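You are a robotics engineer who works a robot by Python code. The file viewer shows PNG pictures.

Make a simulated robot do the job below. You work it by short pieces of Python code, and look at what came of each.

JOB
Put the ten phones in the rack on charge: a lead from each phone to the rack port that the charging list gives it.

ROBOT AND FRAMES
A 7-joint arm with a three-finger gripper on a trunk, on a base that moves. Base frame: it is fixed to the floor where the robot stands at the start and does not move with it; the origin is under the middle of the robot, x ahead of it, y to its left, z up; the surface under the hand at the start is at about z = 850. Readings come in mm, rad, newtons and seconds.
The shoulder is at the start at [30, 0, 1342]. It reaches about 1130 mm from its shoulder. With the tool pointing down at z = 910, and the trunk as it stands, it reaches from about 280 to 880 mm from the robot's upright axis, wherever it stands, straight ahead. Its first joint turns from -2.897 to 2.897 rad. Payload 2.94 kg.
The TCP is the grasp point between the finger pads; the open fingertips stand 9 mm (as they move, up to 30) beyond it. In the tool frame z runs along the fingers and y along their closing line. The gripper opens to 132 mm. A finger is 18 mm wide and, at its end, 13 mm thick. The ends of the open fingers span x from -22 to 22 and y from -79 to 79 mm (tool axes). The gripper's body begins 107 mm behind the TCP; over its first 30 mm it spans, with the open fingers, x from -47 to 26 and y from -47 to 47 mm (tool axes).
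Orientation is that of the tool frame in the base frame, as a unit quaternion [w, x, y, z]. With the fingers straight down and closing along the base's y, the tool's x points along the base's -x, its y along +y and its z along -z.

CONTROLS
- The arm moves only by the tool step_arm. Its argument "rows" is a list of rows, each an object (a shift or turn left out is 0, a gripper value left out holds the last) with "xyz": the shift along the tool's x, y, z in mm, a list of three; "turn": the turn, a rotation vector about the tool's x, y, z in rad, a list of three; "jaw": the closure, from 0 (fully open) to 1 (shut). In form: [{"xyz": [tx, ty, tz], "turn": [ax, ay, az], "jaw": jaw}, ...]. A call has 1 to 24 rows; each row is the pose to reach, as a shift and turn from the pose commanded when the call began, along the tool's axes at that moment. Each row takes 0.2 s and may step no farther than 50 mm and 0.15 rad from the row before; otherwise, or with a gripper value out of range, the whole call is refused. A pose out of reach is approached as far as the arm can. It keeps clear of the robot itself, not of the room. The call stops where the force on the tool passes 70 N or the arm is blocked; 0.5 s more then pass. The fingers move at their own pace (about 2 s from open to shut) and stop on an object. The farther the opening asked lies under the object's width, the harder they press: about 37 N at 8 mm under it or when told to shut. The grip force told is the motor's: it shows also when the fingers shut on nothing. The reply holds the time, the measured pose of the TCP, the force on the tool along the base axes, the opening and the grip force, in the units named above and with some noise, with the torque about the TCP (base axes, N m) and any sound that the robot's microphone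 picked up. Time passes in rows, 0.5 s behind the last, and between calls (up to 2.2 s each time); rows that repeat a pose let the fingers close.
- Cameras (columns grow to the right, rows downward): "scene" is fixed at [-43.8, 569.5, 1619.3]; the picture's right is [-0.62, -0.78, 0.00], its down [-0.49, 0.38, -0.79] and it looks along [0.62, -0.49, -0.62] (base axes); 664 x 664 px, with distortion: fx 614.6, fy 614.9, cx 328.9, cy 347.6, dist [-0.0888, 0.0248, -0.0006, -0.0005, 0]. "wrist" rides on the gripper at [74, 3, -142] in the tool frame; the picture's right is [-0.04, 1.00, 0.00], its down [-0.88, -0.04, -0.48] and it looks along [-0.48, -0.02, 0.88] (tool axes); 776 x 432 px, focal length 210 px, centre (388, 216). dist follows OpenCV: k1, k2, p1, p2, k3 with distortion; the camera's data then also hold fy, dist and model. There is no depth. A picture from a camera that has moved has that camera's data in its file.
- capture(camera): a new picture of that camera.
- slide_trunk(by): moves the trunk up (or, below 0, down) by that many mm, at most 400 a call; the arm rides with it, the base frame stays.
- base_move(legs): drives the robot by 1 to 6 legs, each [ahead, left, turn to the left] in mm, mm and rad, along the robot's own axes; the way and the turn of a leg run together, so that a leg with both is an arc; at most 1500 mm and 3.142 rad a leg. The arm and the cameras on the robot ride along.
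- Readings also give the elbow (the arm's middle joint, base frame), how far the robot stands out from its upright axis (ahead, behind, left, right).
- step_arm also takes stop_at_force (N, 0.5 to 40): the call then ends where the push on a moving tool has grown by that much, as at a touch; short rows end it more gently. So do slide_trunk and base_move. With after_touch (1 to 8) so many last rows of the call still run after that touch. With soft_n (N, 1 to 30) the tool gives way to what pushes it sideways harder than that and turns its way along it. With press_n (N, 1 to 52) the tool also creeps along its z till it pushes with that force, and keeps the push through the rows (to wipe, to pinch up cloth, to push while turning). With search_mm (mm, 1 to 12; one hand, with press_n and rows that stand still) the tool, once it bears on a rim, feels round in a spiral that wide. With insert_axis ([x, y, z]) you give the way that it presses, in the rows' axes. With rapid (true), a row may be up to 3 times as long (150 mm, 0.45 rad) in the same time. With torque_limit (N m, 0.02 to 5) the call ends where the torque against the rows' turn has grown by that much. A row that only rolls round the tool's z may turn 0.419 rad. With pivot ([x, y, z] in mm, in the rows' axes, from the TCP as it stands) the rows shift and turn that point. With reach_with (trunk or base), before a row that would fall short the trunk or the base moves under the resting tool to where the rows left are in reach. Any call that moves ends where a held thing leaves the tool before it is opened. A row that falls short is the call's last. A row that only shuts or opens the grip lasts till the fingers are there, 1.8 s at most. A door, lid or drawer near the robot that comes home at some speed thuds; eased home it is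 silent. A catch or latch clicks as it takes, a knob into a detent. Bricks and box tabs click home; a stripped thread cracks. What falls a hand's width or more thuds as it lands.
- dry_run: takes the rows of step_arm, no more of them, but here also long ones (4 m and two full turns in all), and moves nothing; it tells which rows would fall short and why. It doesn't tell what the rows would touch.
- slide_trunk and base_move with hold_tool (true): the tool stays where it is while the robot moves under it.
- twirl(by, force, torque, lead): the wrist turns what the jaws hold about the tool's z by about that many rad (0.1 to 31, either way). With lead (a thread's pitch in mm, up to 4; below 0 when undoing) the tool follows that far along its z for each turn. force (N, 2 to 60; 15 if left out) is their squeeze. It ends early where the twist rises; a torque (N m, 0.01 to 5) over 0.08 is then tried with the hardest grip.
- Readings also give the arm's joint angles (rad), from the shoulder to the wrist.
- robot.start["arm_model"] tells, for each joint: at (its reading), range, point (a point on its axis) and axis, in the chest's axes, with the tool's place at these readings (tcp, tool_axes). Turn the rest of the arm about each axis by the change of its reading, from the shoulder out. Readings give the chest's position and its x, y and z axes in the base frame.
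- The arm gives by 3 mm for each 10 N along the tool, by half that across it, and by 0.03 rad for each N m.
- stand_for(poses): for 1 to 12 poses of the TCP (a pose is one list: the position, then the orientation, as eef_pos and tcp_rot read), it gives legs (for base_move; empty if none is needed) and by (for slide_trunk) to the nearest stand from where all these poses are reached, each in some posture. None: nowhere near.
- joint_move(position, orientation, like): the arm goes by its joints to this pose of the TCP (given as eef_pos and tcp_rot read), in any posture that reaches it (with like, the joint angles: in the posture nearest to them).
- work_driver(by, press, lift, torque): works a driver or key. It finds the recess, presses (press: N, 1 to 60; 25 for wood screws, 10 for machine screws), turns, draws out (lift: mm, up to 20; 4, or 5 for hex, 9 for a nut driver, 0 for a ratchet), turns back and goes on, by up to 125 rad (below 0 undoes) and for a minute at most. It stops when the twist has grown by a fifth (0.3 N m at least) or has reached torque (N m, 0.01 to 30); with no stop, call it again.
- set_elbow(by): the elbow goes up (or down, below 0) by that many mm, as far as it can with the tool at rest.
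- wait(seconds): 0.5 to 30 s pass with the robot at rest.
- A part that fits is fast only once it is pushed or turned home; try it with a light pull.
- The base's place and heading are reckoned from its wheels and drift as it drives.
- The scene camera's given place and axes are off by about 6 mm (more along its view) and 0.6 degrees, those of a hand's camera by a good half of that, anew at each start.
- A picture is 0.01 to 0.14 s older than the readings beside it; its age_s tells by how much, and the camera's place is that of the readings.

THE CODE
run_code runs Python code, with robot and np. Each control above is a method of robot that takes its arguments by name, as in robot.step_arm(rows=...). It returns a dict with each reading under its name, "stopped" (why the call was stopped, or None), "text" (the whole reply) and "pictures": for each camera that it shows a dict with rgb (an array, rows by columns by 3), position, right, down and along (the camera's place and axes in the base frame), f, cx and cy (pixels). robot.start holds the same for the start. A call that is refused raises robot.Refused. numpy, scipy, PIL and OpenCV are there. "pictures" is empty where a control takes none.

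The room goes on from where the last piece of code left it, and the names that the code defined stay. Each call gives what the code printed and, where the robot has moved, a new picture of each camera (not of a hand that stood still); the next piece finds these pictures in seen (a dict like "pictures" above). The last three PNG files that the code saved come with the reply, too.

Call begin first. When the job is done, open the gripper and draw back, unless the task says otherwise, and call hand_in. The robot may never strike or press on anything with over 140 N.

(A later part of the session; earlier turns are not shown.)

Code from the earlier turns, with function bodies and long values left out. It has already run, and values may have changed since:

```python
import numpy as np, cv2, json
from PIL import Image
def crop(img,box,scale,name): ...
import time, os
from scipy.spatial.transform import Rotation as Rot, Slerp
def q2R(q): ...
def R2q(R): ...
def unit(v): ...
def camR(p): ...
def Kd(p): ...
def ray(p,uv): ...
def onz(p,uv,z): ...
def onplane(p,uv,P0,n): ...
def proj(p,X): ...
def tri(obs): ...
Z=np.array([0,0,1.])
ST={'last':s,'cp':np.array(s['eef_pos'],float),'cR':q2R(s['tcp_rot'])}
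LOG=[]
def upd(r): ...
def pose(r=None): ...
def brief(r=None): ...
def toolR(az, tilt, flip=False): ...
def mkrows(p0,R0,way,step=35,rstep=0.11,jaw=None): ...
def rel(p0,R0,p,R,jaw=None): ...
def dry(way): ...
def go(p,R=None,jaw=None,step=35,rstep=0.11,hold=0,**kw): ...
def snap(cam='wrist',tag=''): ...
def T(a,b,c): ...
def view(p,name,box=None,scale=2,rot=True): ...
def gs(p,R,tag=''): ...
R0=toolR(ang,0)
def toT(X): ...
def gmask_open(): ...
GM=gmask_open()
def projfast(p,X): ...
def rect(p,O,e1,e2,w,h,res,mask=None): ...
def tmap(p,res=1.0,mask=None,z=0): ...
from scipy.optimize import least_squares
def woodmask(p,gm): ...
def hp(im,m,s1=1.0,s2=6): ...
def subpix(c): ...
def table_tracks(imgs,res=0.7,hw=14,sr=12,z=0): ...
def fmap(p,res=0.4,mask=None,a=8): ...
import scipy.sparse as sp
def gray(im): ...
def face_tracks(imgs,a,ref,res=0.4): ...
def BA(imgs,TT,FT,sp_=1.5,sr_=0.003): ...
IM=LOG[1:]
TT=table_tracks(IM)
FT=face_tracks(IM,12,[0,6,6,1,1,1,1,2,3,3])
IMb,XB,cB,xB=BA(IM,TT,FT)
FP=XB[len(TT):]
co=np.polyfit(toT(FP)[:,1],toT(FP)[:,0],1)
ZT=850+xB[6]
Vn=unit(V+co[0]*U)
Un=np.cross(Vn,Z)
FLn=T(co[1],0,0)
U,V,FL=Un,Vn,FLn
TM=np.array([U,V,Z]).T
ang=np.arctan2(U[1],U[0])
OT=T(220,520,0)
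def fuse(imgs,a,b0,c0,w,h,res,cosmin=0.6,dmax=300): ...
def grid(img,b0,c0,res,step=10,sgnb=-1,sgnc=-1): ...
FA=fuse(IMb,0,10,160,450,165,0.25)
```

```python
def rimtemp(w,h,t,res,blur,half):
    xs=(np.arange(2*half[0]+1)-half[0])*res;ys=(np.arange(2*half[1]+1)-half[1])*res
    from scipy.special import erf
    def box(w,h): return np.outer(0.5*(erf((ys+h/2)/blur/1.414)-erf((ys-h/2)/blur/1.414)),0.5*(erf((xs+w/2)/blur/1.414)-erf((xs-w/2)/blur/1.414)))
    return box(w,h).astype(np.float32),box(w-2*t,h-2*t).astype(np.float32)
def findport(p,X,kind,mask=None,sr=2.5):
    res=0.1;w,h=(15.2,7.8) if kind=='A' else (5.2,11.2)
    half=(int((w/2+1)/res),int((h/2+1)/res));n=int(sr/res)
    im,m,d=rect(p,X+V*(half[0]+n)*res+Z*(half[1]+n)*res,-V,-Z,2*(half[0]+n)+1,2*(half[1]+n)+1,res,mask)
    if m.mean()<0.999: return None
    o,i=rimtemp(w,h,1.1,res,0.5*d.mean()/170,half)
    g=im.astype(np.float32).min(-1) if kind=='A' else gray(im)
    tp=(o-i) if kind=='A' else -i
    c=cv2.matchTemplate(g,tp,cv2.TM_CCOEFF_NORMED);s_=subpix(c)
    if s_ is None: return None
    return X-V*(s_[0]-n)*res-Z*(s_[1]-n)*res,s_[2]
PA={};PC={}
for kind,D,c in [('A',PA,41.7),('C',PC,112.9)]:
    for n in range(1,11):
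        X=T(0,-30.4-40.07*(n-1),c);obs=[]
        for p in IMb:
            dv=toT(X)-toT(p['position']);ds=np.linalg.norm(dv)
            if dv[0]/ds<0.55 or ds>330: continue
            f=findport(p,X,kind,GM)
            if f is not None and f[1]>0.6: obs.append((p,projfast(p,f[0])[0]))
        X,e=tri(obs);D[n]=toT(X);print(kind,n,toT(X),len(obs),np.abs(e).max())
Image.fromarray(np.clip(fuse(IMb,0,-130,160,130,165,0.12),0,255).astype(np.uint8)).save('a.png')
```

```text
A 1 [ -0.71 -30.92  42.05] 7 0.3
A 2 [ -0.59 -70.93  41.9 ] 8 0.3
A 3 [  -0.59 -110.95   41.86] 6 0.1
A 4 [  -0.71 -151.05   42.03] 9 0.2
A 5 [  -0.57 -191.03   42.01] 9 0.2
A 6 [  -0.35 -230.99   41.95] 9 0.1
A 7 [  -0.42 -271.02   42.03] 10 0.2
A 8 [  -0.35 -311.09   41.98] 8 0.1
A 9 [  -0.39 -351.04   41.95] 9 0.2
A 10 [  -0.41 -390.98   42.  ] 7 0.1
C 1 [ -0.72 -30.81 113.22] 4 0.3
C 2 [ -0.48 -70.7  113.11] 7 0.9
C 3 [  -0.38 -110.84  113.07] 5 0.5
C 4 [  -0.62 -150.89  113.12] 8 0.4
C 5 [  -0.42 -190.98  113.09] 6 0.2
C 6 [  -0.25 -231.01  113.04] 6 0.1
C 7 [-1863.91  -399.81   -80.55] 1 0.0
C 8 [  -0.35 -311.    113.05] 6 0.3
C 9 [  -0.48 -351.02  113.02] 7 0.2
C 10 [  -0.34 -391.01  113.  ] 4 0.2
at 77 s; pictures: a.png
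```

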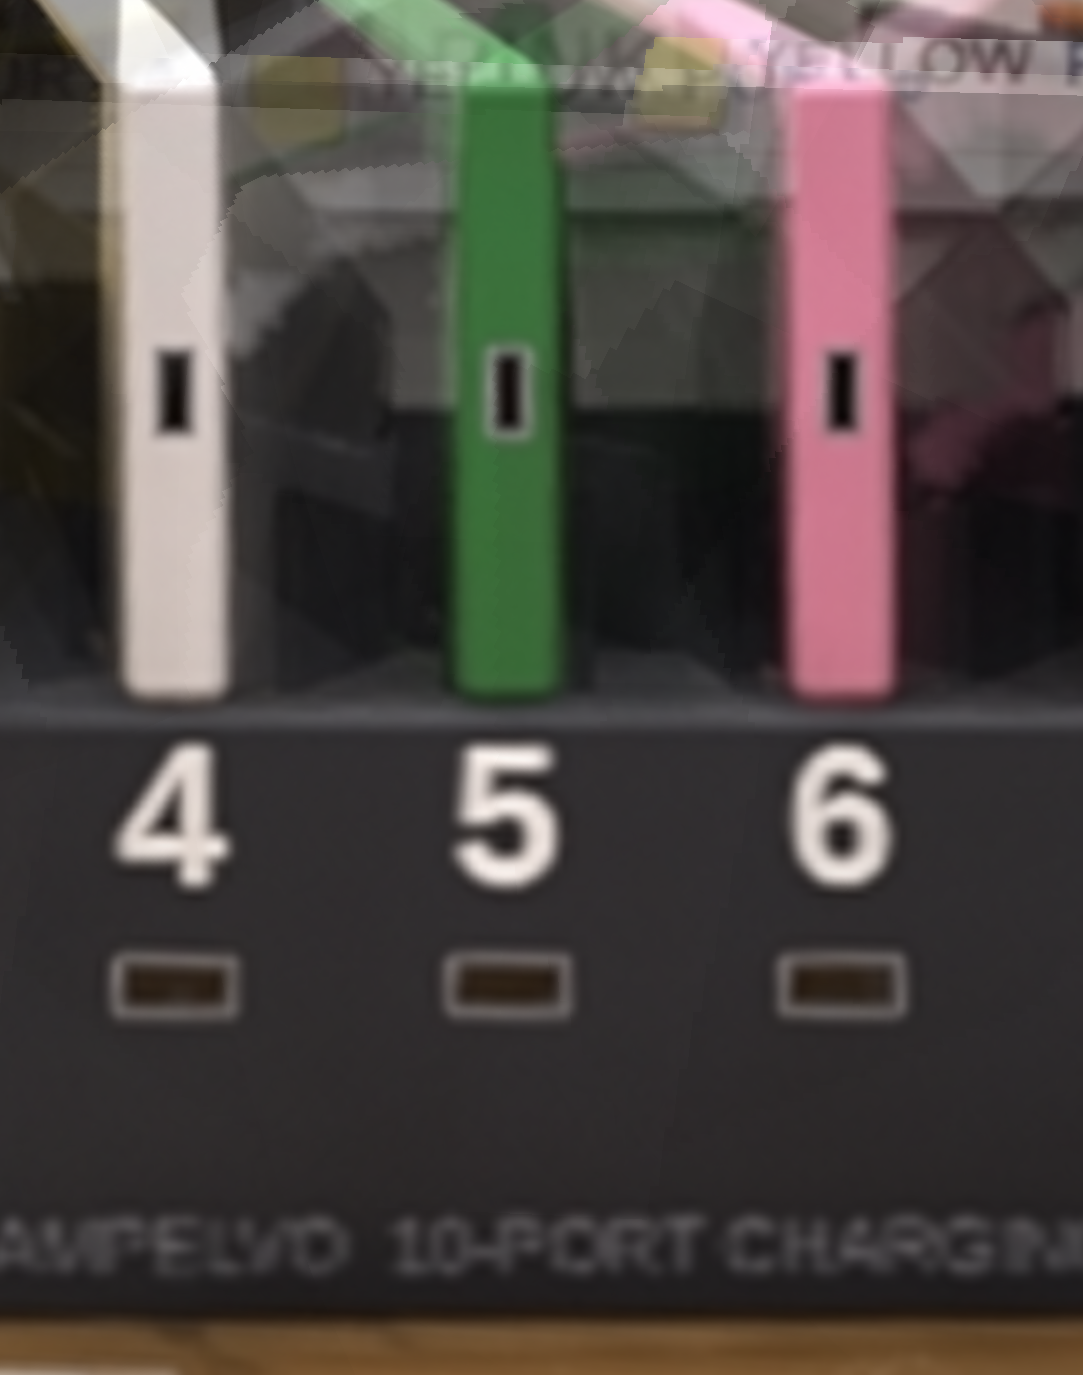

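```python
def PAx(n): return T(-0.5,-31-40*(n-1),42)
def PCx(n): return T(-0.45,-31-40*(n-1),113.05)
def topview(p,a,b,z,half=(35,20),res=0.125):
    im,m,d=rect(p,T(a+half[1],b+half[0],z),-V,-U,int(2*half[0]/res),int(2*half[1]/res),res,GM)
    return grid(im,b+half[0],a+half[1],res,5),m.mean()
rows_=[]
for (a,b) in [(-160,100),(-125,-90),(-150,-215),(-220,-90)]:
    ds=[np.linalg.norm(toT(p['position'])-[a,b,0])+ (0 if topview(p,a,b,7,res=1)[1]>0.99 else 999) for p in IMb]
pl={'A5':(-108,-35),'C4':(-138,-212),'A2':(-211,-147),'C3':(-187,-76),'A4':(-138,168)}
for k,(a,b) in pl.items():
    ds=[np.linalg.norm(toT(p['position'])[:2]-[a,b])*1.5+toT(p['position'])[2]+ (0 if topview(p,a,b,7,res=1)[1]>0.99 else 999) for p in IMb]
    ix=np.argsort(ds)[:3];print(k,[(IMb[i]['tag'],toT(IMb[i]['position'])-[a,b,0]) for i in ix])
    rows_.append(np.hstack([topview(IMb[i],a,b,7)[0] for i in ix]))
Image.fromarray(np.vstack(rows_)).save('a.png')
```

```text
A5 [('c6', array([-78.11, -81.43, 123.34])), ('d3', array([-39.73, -19.25, 237.05])), ('e8', array([-63.55, -60.35, 257.68]))]
C4 [('d2', array([ -8.14,  15.17, 242.31])), ('e7', array([-27.34,  64.74, 228.52])), ('d1', array([ -10.78, -116.32,  240.6 ]))]
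A2 [('d10', array([-14.8 ,  27.26, 216.01])), ('e7', array([ 45.66,  -0.26, 228.52])), ('e8', array([ 39.45,  51.65, 257.68]))]
C3 [('e8', array([ 15.45, -19.35, 257.68])), ('d10', array([-38.8 , -43.74, 216.01])), ('d3', array([ 39.27,  21.75, 237.05]))]
A4 [('e2', array([ 23.5 , -12.18, 230.7 ])), ('e5', array([ 27.71,   5.13, 228.57])), ('e4', array([ 22.74,  36.82, 230.3 ]))]
at 77 s; pictures: a.png
```

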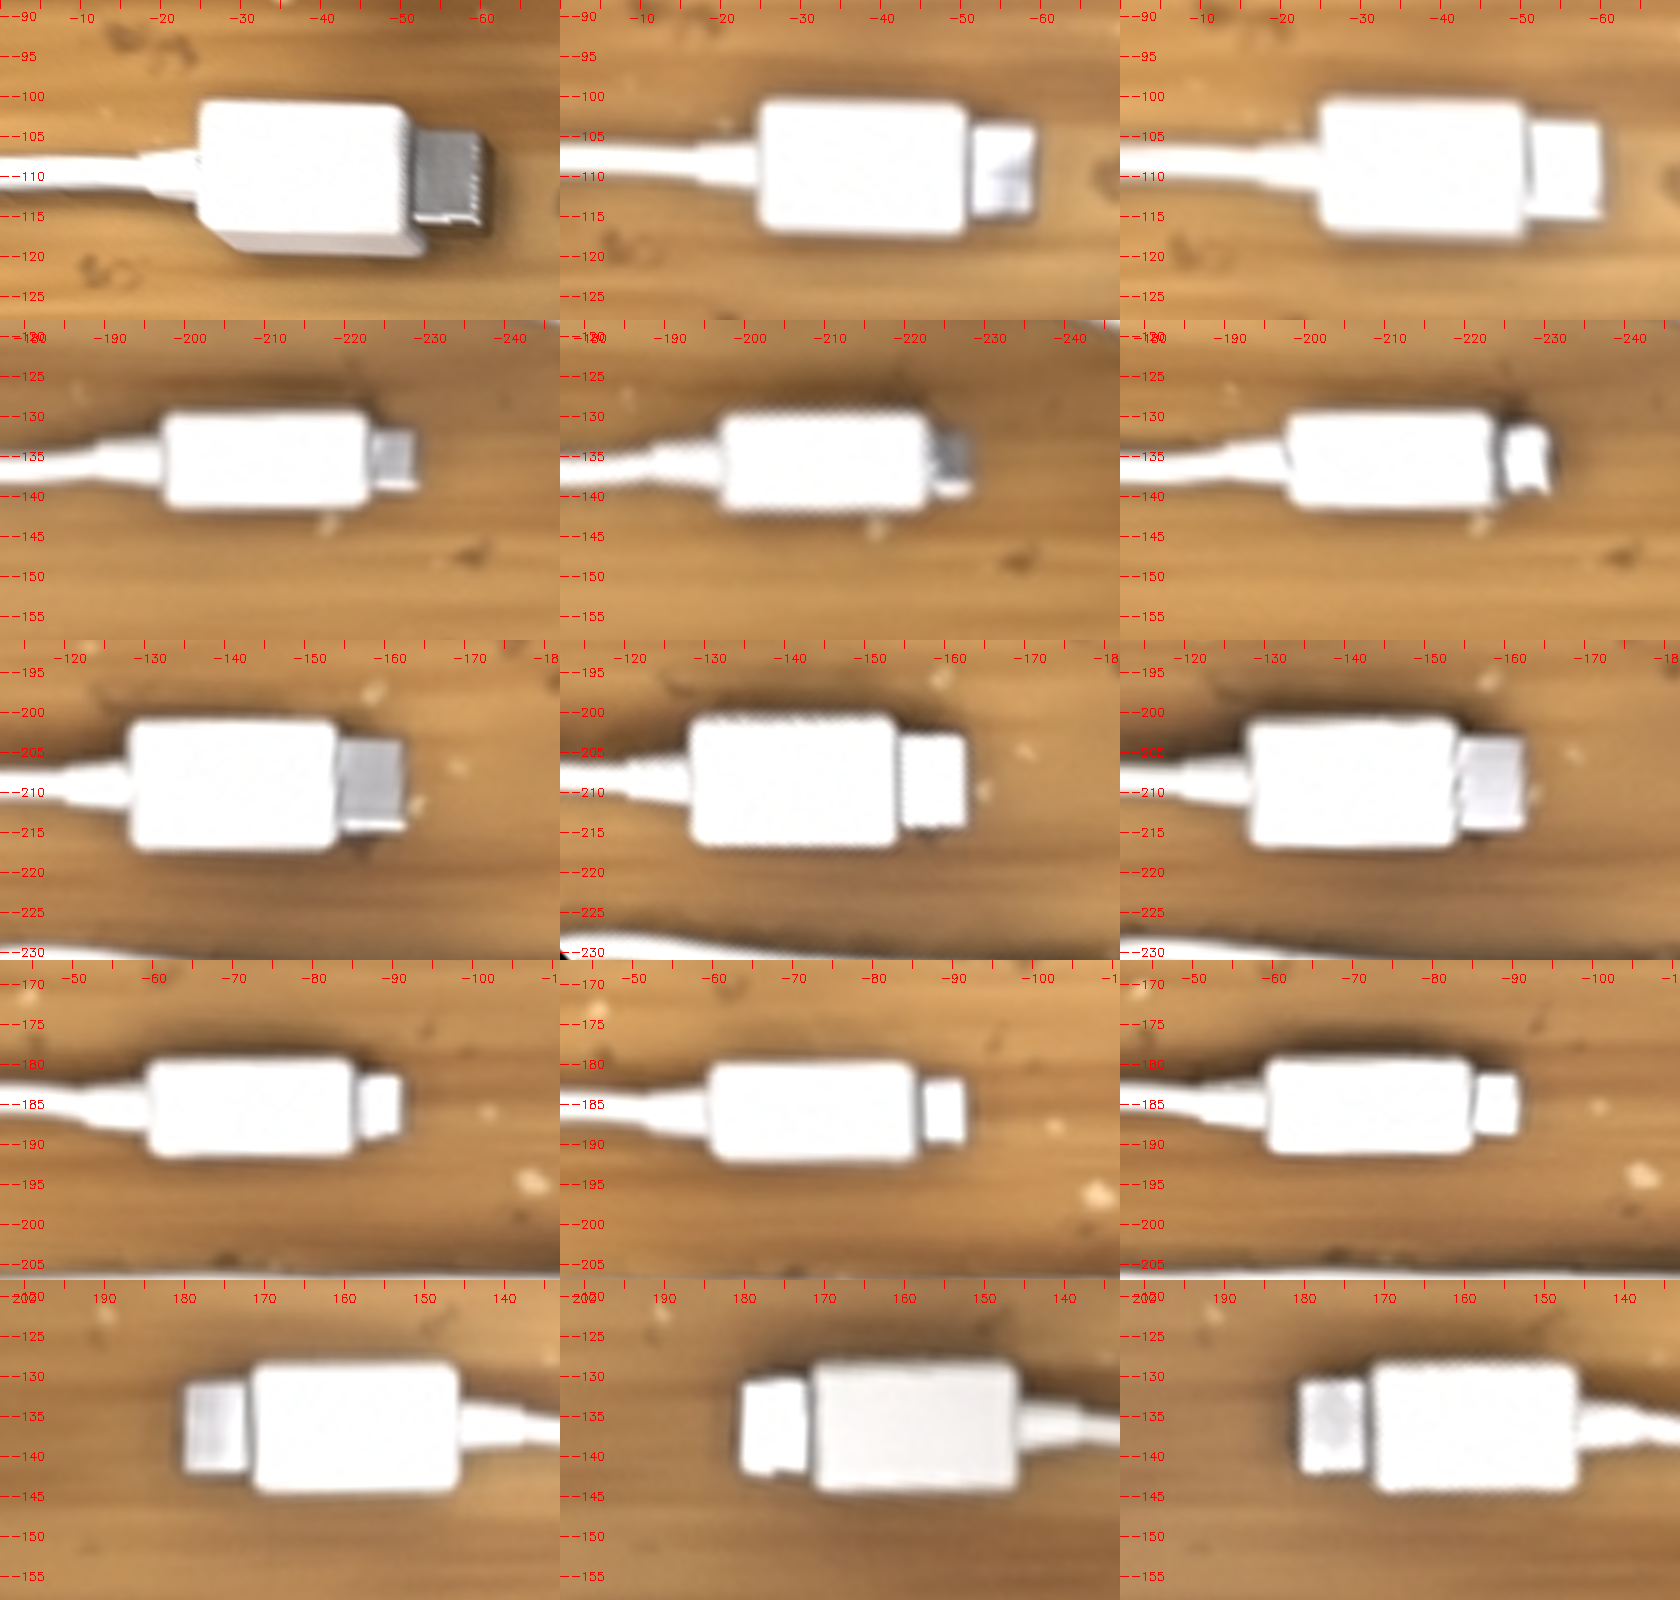

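```python
R0=toolR(ang,0)
go(T(30,200,200),R0)
def jaw(j,n=1):
    r=upd(robot.step_arm(rows=[{'jaw':float(j)}]*n));return r
JW=[]
ims=[]
for j in [0.6,0.7,0.8,0.85,0.9,0.95,1.0]:
    r=jaw(j);r=upd(robot.wait(seconds=0.5));JW.append((j,r['gripper_width'],r['gripper_force']));p=snap(tag='jaw%.2f'%j);ims.append(p)
print(JW)
r=jaw(0.87);brief()
p=snap();view(p,'a.png',(238,100,538,400),4)
sc=snap('scene');
uv=proj(sc,pose()[0])[0];print(uv)
view(sc,'b.png',(int(uv[0])-110,int(uv[1])-170,int(uv[0])+110,int(uv[1])+50),5,False)
```

```text
[(0.6, 52.8, 0.0), (0.7, 39.8, 0.0), (0.8, 26.7, 0.0), (0.85, 20.0, 0.1), (0.9, 13.3, 0.0), (0.95, 5.8, 0.0), (1.0, 0.0, 28.4)]
t 90.8 p [532.7, 238.5, 1051.6] F [-0.9, -0.4, -0.1] T [-0.01, -0.02, -0.02] w 16.6 gf 0.1 stop None
    ['mean force: [0.19, 0.11, 0.01]', "joints allow a turn about the tool's z of: [2.618, -3.142]"]
[259.65 375.44]
at 91 s; pictures: scene, wrist, a.png, b.png
```

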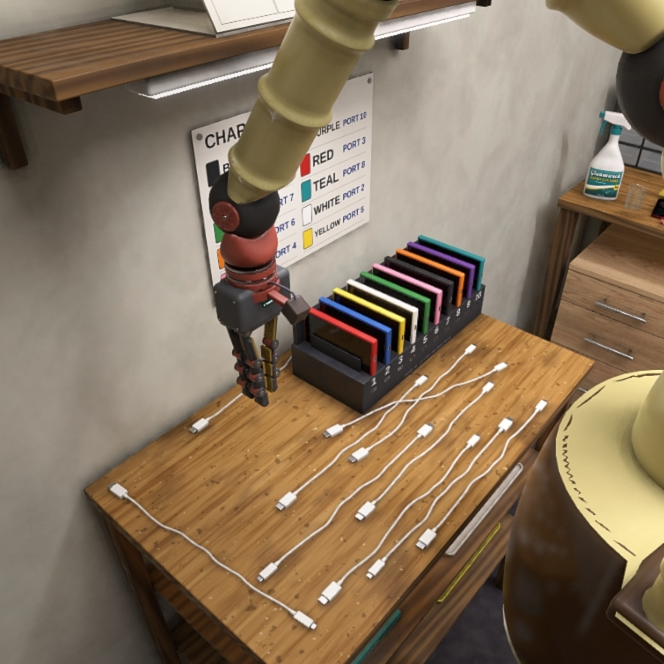

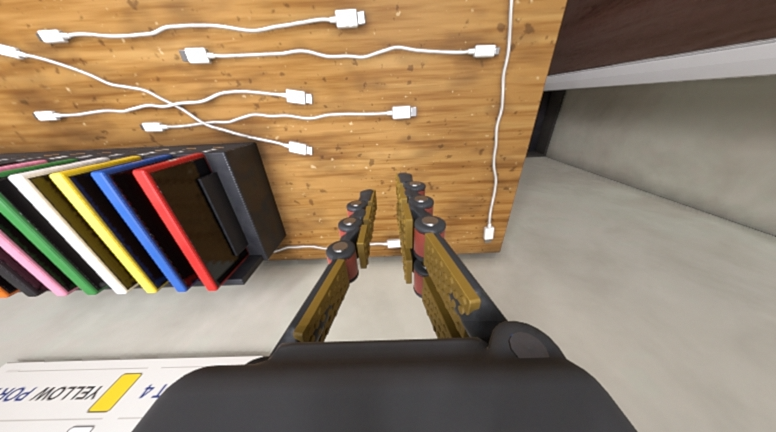

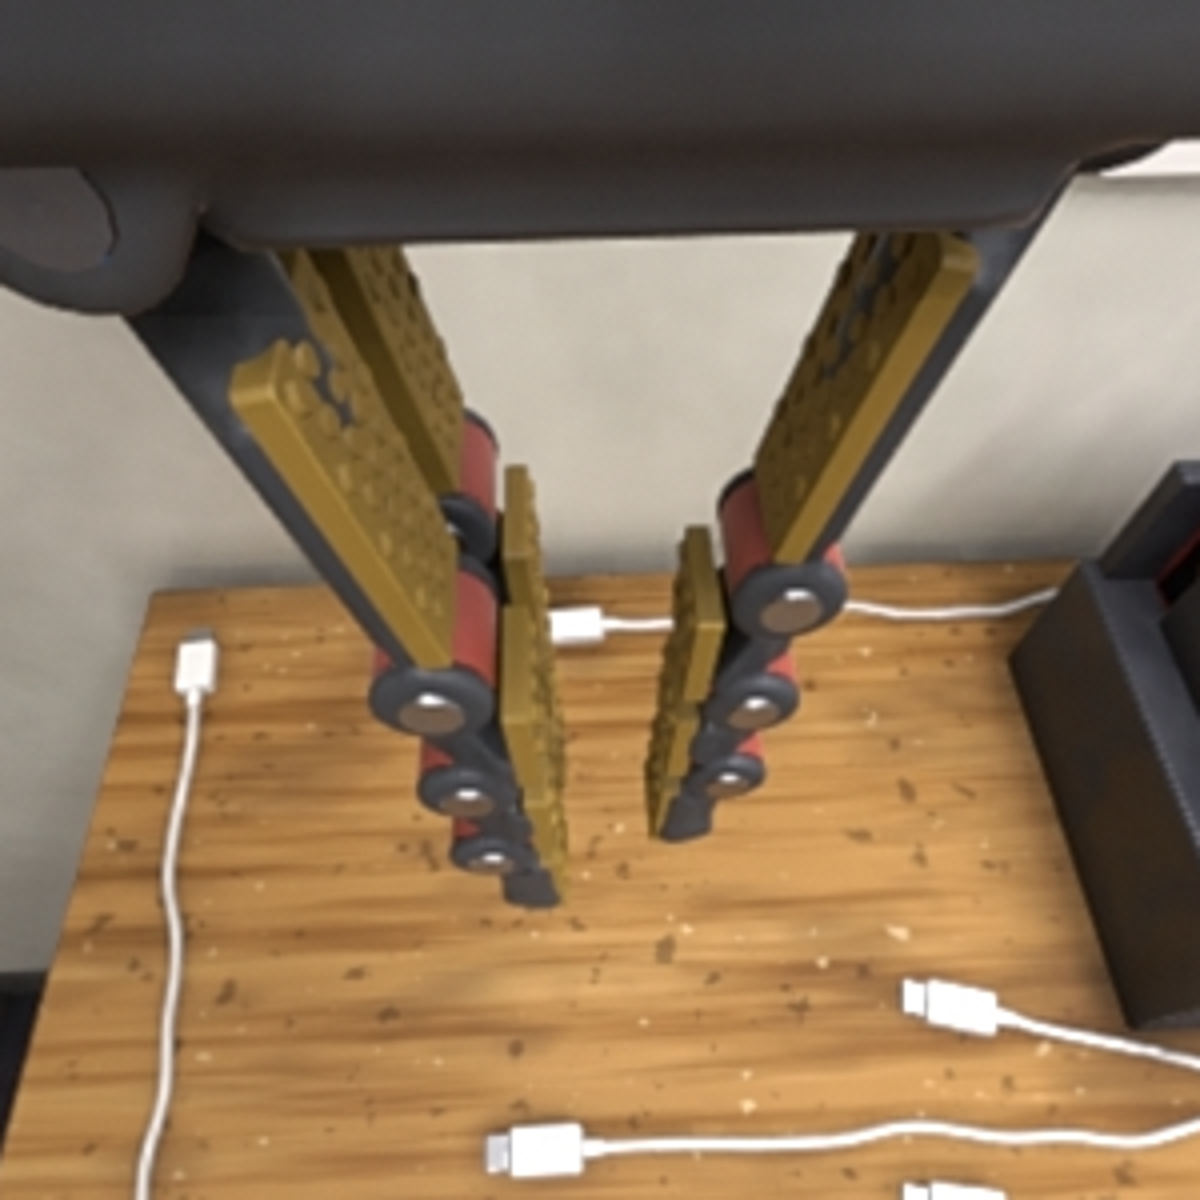

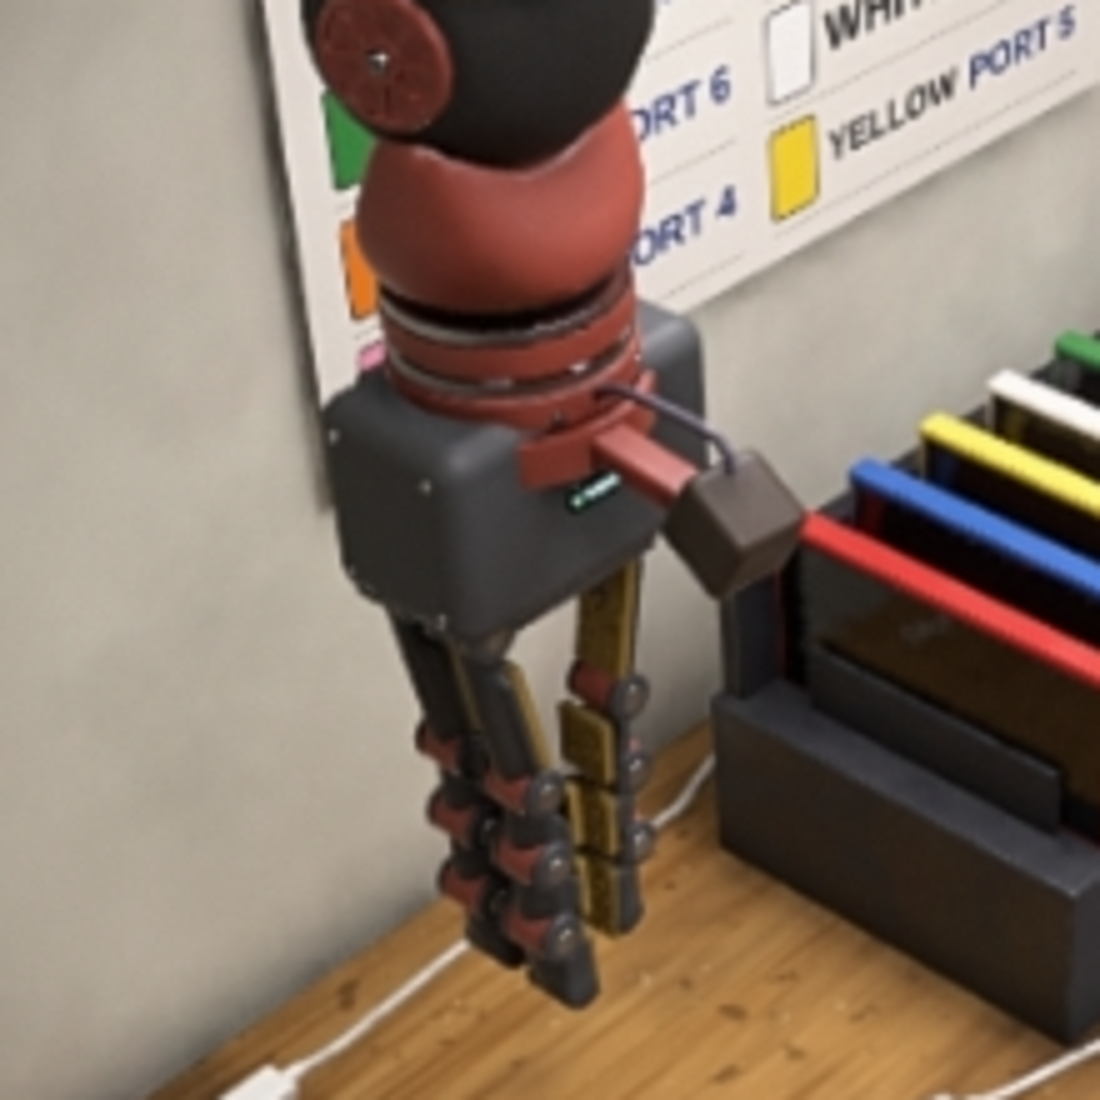

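```python
def overlay_boxes(sc,boxes,name,half=(110,170,110,50),scale=4):
    p_,R_=pose();uv=proj(sc,p_)[0];x0,y0=int(uv[0])-half[0],int(uv[1])-half[1]
    im=Image.fromarray(sc['rgb']).crop((x0,y0,int(uv[0])+half[2],int(uv[1])+half[3]));im=np.array(im.resize((im.width*scale,im.height*scale),Image.BICUBIC))
    for (xr,yr,zr) in boxes:
        C=np.array([[x,y,z] for x in xr for y in yr for z in zr],float);q=(proj(sc,p_+C@R_.T)-[x0,y0]+0.5)*scale
        for i in range(8):
            for j in range(i):
                if (i^j) in (1,2,4): cv2.line(im,tuple(q[i].astype(int)),tuple(q[j].astype(int)),(0,255,0),1)
    return im
P=np.array([400,330,1120.])
out=[]
for azd in [60,120]:
    Rr=toolR(np.radians(azd),0);print(dry([(P,Rr)]))
    go(P,Rr);brief();print(ST['last']['joint angles'])
    sc=snap('scene');out.append(overlay_boxes(sc,[((-47,26),(-47,47),(-137,-107))],'',(100,190,100,50)))
Image.fromarray(np.hstack(out)).save('a.png')
```

```text
every row is in reach
t 92.9 p [398.8, 328.5, 1121.5] F [0.2, -0.2, -0.1] T [-0.01, -0.01, 0.0] w 16.6 gf 0.1 stop None
    ["joints allow a turn about the tool's z of: [3.316, -2.618]"]
[-0.723, 0.391, 0.091, 2.075, 0.007, 0.581, -0.333]
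every row is in reach
t 95.4 p [402.1, 329.4, 1120.9] F [-0.2, -0.4, 0.8] T [-0.02, 0.02, 0.0] w 16.6 gf 0.0 stop None
    ["joints allow a turn about the tool's z of: [4.363, -1.571]"]
[-0.724, 0.384, 0.113, 2.053, 0.003, 0.592, -1.37]
at 95 s; pictures: scene, wrist, a.png
```

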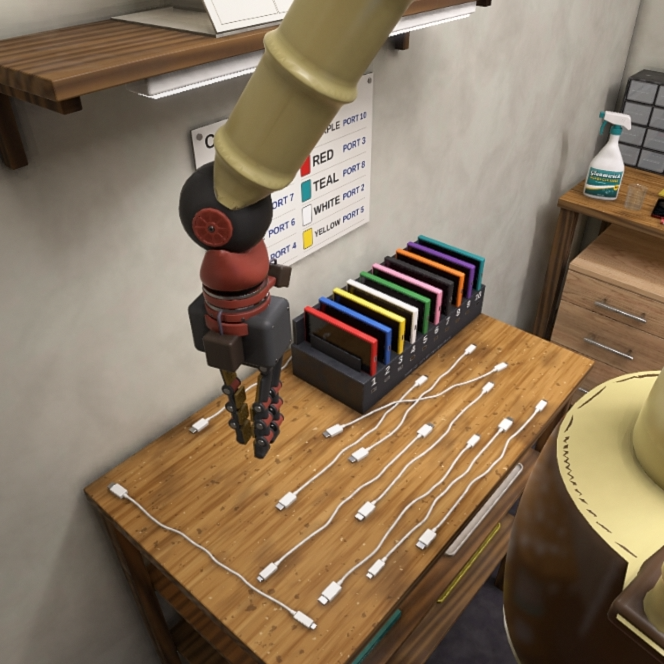

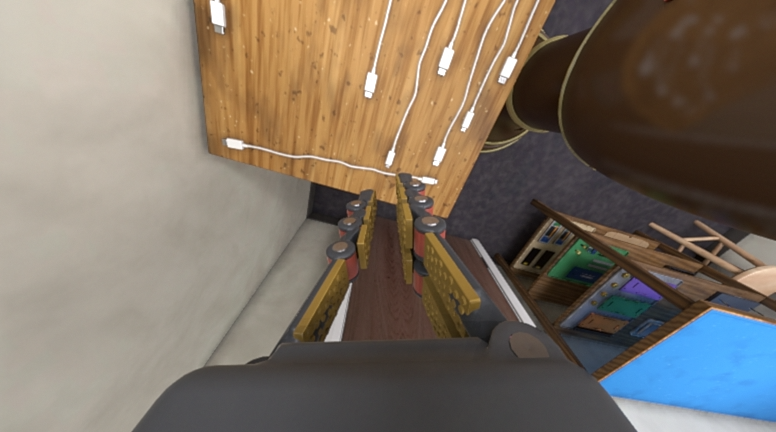

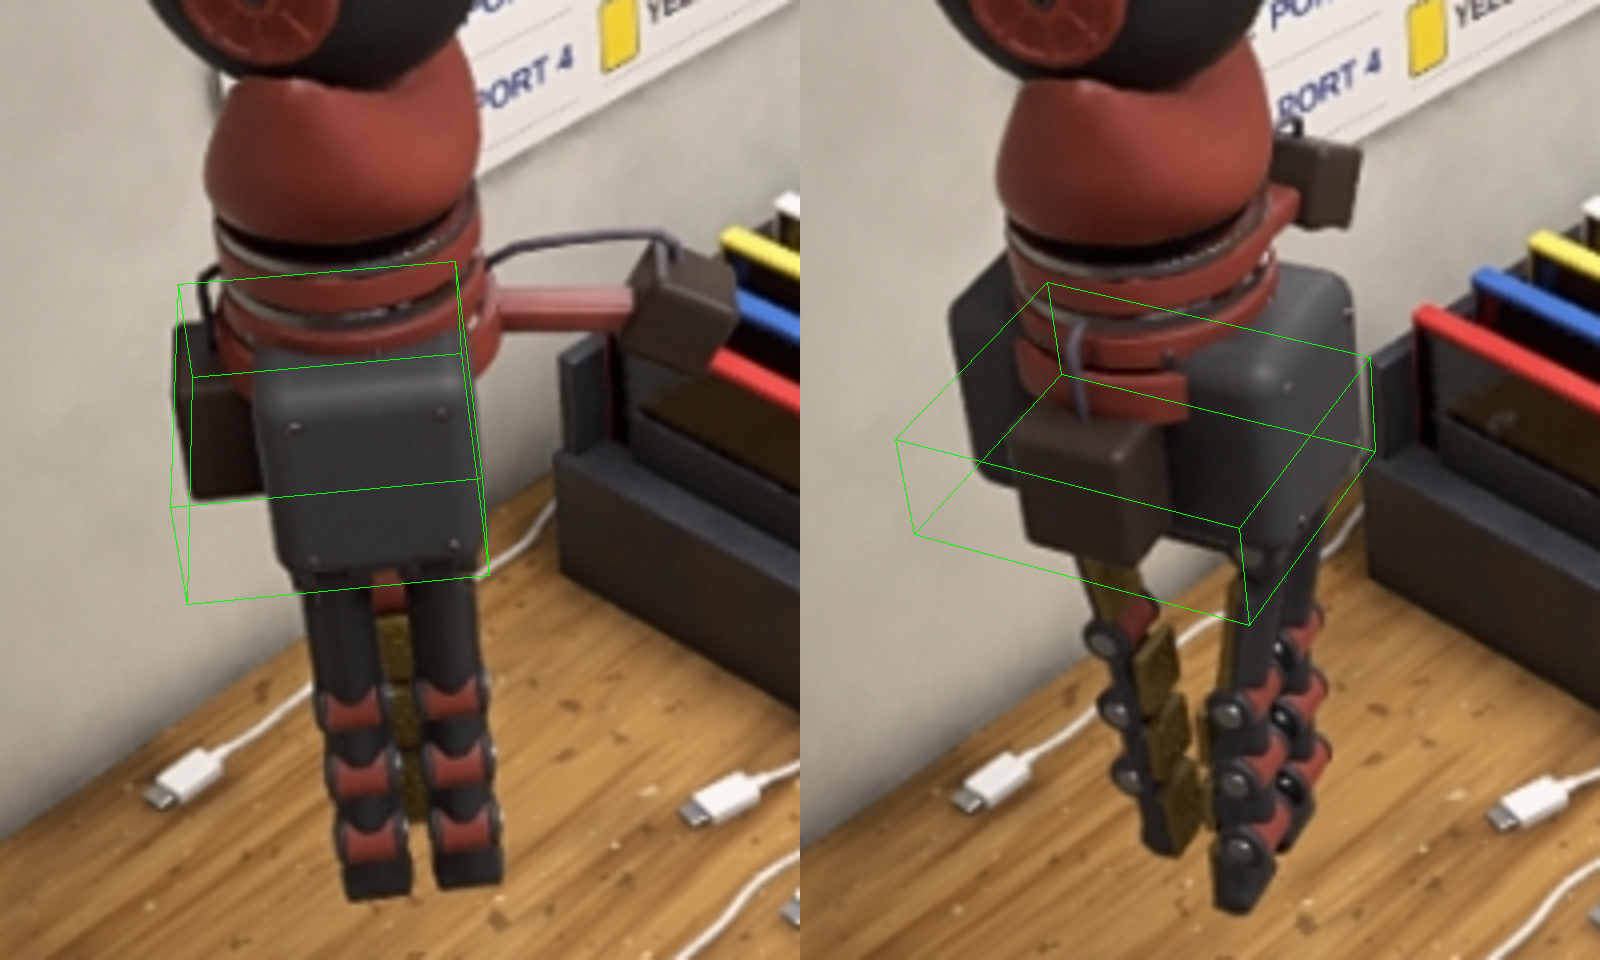

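```python
# camera mount in tool frame from the adjustment
MT=np.mean([p['tR'].T@(q['position']-p['tp']) for p,q in zip(IM,IMb)],0)
MRs=Rot.from_matrix([camR(q)@p['tR'] for p,q in zip(IM,IMb)]);MR=MRs.mean().as_matrix()  # tool->cam
print(MT,MR,np.degrees((MRs*MRs.mean().inv()).as_rotvec()).std(0))
FOC=210+xB[7]
# reference map of the table
MRES=0.6
acc=0;wt=0
for p in IMb:
    im,m,d=tmap(p,MRES,woodmask(p,GM))
    g=toT(OT)[None,None]+np.stack(np.broadcast_arrays(-np.arange(m.shape[0])[:,None]*MRES,-np.arange(m.shape[1])[None,:]*MRES,0),-1)
    m&=(g[...,0]>-258)&(g[...,1]<420)&(g[...,1]>-425)&((g[...,1]>0)|(g[...,0]<-2))
    foot=d/210*np.linalg.norm(g-toT(p['position']),axis=-1)/(p['position'][2]-ZT)
    w=cv2.GaussianBlur(cv2.erode(m.astype(np.float32),np.ones((5,5))),(0,0),1.5)*m*(foot<3)/np.maximum(foot,0.8)**5
    acc=acc+hp(im,m,0.8,8)*w;wt=wt+w
MAP=(acc/np.maximum(wt,1e-9)).astype(np.float32);MAPM=wt>1e-3
e=cv2.cornerMinEigenVal(MAP,7,3)*(cv2.erode(MAPM.astype(np.uint8),np.ones((15,15)))>0)
pk=(e==cv2.dilate(e,np.ones((21,21))))&(e>1.5e-5);MPTS=np.array(np.nonzero(pk)).T;print(len(MPTS))
FRES=0.3;FREF=gray(fuse(IMb,0,10,160,450,165,FRES,0.55,330))
def gmask(w):
    if w>100: return GM
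    m=np.ones((432,776),np.uint8);h=w*0.62
    cv2.fillPoly(m,[np.array([(120,432),(160,370),(212,356),(262,352)+()[:0],(258-int(h*0.3),335),(330-int(h*1.3),245),(352-int(h*1.1),198),(366-int(h),184),(392-int(h),184),(392-int(h),215),(385-int(h),270),(345-int(h*0.5),335),(435+int(h*0.5),335),(385+int(h),285),(382+int(h),168),(408+int(h),168),(420+int(h*1.1),182),(440+int(h*1.4),218),(490+int(h),300),(545,318),(572,358),(615,375),(645,432)])],0)
    return m
def setpose(p,P,Rc):
    q=dict(p);q['position']=P;q['right'],q['down'],q['along']=Rc;q['f']=FOC
    q['Rt']=Rc.T@MR;q['pt']=P-q['Rt']@MT;return q
def prior(p):
    Rt=p['tR'];Rw=Rot.from_rotvec(Rt@(xB[3:6]*1e-3)).as_matrix();Rc1=camR(p)@Rw.T;Rc2=MR@Rt.T
    Rc=Rot.from_matrix([Rc1,Rc2]).mean().as_matrix()
    P=0.5*(p['position']+Rt@xB[:3])+0.5*(p['tp']+Rt@MT)+ST.get('off',np.zeros(3))
    return setpose(p,P,Rc)
def matches(q,gm,sr=8):
    Xs=[];us=[];ws=[];hw=15
    wm=woodmask(q,gm);cp=toT(q['position'])
    Xall=OT-V*MPTS[:,1:]*MRES-U*MPTS[:,:1]*MRES;uv,d=projfast(q,Xall)
    foot=d/210*np.linalg.norm(Xall-q['position'],axis=1)/max(cp[2],1)
    ok=(d>30)&(uv[:,0]>8)&(uv[:,0]<768)&(uv[:,1]>6)&(uv[:,1]<400)&(foot<2.4)
    if ok.any():
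        im,m,_=tmap(q,MRES,wm);h=hp(im,m,0.8,8)
        for (y,x),X in zip(MPTS[ok],Xall[ok]):
            if min(x,y)<hw+sr or x>=h.shape[1]-hw-sr or y>=h.shape[0]-hw-sr: continue
            if m[y-8:y+9,x-8:x+9].mean()<0.97: continue
            c=cv2.matchTemplate(h[y-hw-sr:y+hw+sr+1,x-hw-sr:x+hw+sr+1],MAP[y-hw:y+hw+1,x-hw:x+hw+1],cv2.TM_CCOEFF_NORMED);o=subpix(c)
            if o is None or o[2]<0.7 or o[3]<0.008: continue
            Xs.append(X);us.append(projfast(q,X-V*(o[0]-sr)*MRES-U*(o[1]-sr)*MRES)[0]);ws.append(1/0.3)
    nt=len(Xs)
    if cp[0]<-20:
        im,m,_=rect(q,T(0,10,160),-V,-Z,FREF.shape[1],FREF.shape[0],FRES,gm);g=gray(im);s2=int(sr*1.8)
        for n in range(10):
            x=int((41+40*n)/FRES);y=int(98/FRES);hx,hy=44,34;X=T(0,10-x*FRES,160-y*FRES);dv=toT(X)-cp
            if dv[0]/np.linalg.norm(dv)<0.33 or np.linalg.norm(dv)>400 or m[y-hy:y+hy,x-hx:x+hx].mean()<0.98: continue
            o=subpix(cv2.matchTemplate(g[y-hy-s2:y+hy+s2+1,x-hx-s2:x+hx+s2+1],FREF[y-hy:y+hy+1,x-hx:x+hx+1],cv2.TM_CCOEFF_NORMED))
            if o is None or o[2]<0.85: continue
            Xs.append(X);us.append(projfast(q,X-V*(o[0]-s2)*FRES-Z*(o[1]-s2)*FRES)[0]);ws.append(1/0.15)
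    return np.array(Xs),np.array(us),np.array(ws),nt
def loc(p,w=None,verbose=False,sr=8,sig=1.0):
    gm=gmask(p.get('w',132) if w is None else w);q0=prior(p);q=q0
    for it in range(2):
        Xs,us,ws,nt=matches(q,gm,sr if it==0 else 4)
        if len(Xs)<3: q=dict(q);q['n']=(len(Xs),0,9);q['d']=np.zeros(3);return q
        P0,Rc0=q0['position'],camR(q0)
        def res(x):
            Xc=(Xs-P0-x[:3])@(Rc0@Rot.from_rotvec(x[3:]*1e-3).as_matrix().T).T
            return (Xc[:,:2]/Xc[:,2:]*FOC+[388,216]-us)*ws[:,None]
        x=np.zeros(6);wt=np.ones(len(Xs))
        for k in range(5):
            x=least_squares(lambda x:np.concatenate([(res(x)*wt[:,None]).ravel(),x[:3]/sig,x[3:]/2.5]),x).x
            e=np.linalg.norm(res(x),axis=1);wt=1/np.sqrt(1+(e/1.5)**2)
        q=setpose(p,P0+x[:3],Rc0@Rot.from_rotvec(x[3:]*1e-3).as_matrix().T)
    q['n']=(nt,len(Xs)-nt,round(float(np.median(e/ws)),2));q['d']=q['pt']-q0['pt']
    if verbose: print('loc',q['n'],'tool',toT(q['pt']),'d prior',q['d']@TM,'d eef',(q['pt']-p['tp'])@TM,'rot',np.degrees(Rot.from_matrix(q['Rt']@p['tR'].T).as_rotvec())@TM)
    return q
def snap(cam='wrist',tag=''):
    p=dict(robot.capture(camera=cam)['pictures'][cam]);p['tp'],p['tR']=pose();p['tag']=tag;p['cam']=cam;p['w']=ST['last']['gripper_width']
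    LOG.append(p)
    if len(LOG)>400: LOG[100]=None;LOG.pop(100)
    return p
def look(verbose=True): return loc(snap(),verbose=verbose)
R0=toolR(ang,0)
jaw(0.82)
go(T(60,200,120),R0);go(T(60,200,50),R0)
for i in range(3):
    upd(robot.wait(seconds=0.5));t0=time.time();q=look();print(time.time()-t0,toT(pose()[0]),toT(q['position']))
Image.fromarray(q['rgb']*gmask(q['w'])[...,None]//2+q['rgb']//2).save('a.png')
```

```text
[  73.15    4.24 -141.02] [[-0.05  1.   -0.  ]
 [-0.88 -0.04 -0.48]
 [-0.48 -0.02  0.88]] [0.08 0.07 0.06]
891
loc (151, 0, 0.1) tool [ 59.63 198.76  49.82] d prior [ 0.5  -0.88  0.16] d eef [-0.1  -1.35  0.14] rot [ 0.03  0.03 -0.06]
3.155571460723877 [ 59.73 200.1   49.68] [-13.11 203.38 191.04]
loc (151, 0, 0.11) tool [ 59.56 198.77  49.93] d prior [ 0.44 -0.82  0.22] d eef [-0.15 -1.23  0.15] rot [ 0.03  0.03 -0.06]
2.6638271808624268 [ 59.71 200.01  49.78] [-13.18 203.41 191.16]
loc (153, 0, 0.1) tool [ 59.49 198.75  49.93] d prior [ 0.47 -0.8   0.22] d eef [-0.13 -1.27  0.15] rot [ 0.03  0.03 -0.07]
2.9890737533569336 [ 59.61 200.02  49.78] [-13.27 203.4  191.15]
at 103 s; pictures: scene, wrist, a.png
```

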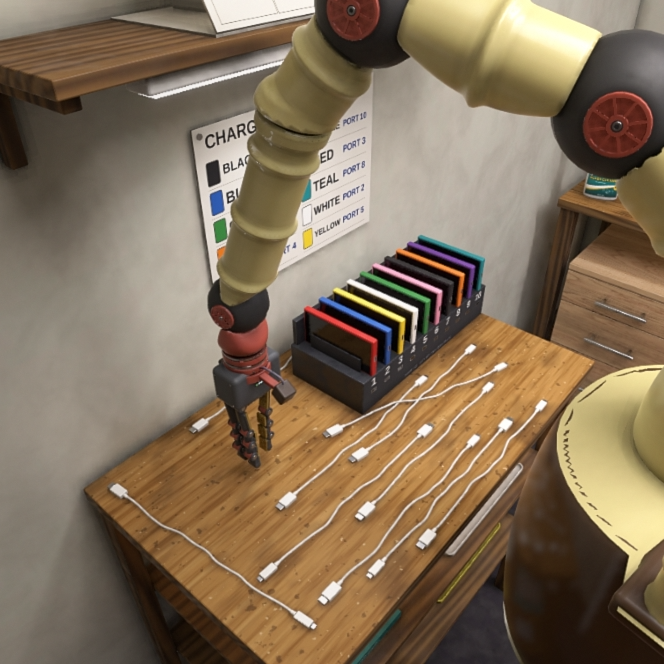

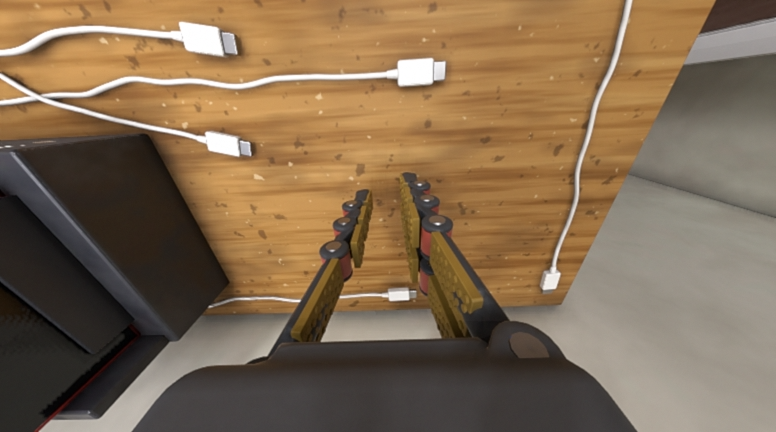

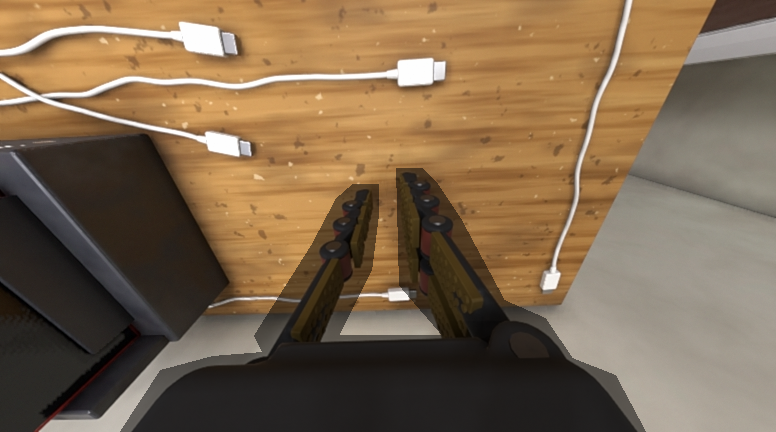

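```python
def shift(dw,rv=None,n=1,hold=0,jawv=None,**kw):
    p0,Rc=pose();dw=np.array(dw,float);rv=np.zeros(3) if rv is None else np.array(rv,float)
    rows=[{'xyz':(Rc.T@dw*i/n).tolist(),'turn':(Rc.T@rv*i/n).tolist()} for i in range(1,n+1)]
    rows+=[dict(rows[-1]) for _ in range(hold)]
    if jawv is not None:
        for r_ in rows: r_['jaw']=float(jawv)
    return upd(robot.step_arm(rows=rows,**kw))
def F(r=None):
    r=r or ST['last'];return np.array(r.get('mean force',r['contact_force']))@TM
shift(-Z*14,hold=2)
for i in range(16):
    r=shift(-Z*1.0,hold=2);q=look(False);print(i,toT(pose()[0]),toT(q['pt']),F(),r['gripper_width'],r['wrist_torque'])
    if F()[2]>5: break
shift(Z*15)
```

```text
0 [ 59.26 199.17  35.08] [ 59.7  198.32  35.93] [ 0.01 -0.17 -0.12] 24.1 [0.04, -0.02, 0.0]
1 [ 59.36 199.16  35.08] [ 59.75 198.32  35.95] [-0.27  0.12  0.23] 24.1 [-0.02, -0.04, 0.0]
2 [ 58.97 198.72  34.08] [ 59.5  197.75  33.95] [ 0.17 -0.11 -0.18] 24.1 [-0.01, 0.02, -0.02]
3 [ 59.39 197.63  33.28] [ 59.92 197.85  33.14] [0.2  0.13 0.06] 24.1 [0.02, 0.02, -0.02]
4 [ 59.77 199.18  30.78] [ 59.58 198.75  31.24] [ 0.02 -0.15 -0.1 ] 24.1 [0.01, 0.01, -0.03]
5 [ 59.45 198.53  30.88] [ 59.19 198.09  30.36] [-0.15 -0.05  0.09] 24.1 [0.01, 0.03, 0.01]
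6 [ 57.6  198.46  28.38] [ 58.87 197.51  29.49] [-0.07 -0.04  0.12] 24.1 [0.02, 0.0, -0.01]
7 [ 59.94 197.32  27.48] [ 58.73 197.75  28.04] [ 0.02 -0.48  0.24] 24.1 [0.03, -0.04, -0.04]
8 [ 59.84 197.34  27.38] [ 58.64 197.81  28.03] [-0.36 -0.58  2.28] 24.1 [0.0, 0.0, 0.01]
9 [ 60.   197.11  27.38] [ 58.76 197.62  27.99] [-2.29  1.36  5.43] 24.1 [0.09, 0.03, 0.03]
at 112 s; pictures: scene, wrist
```

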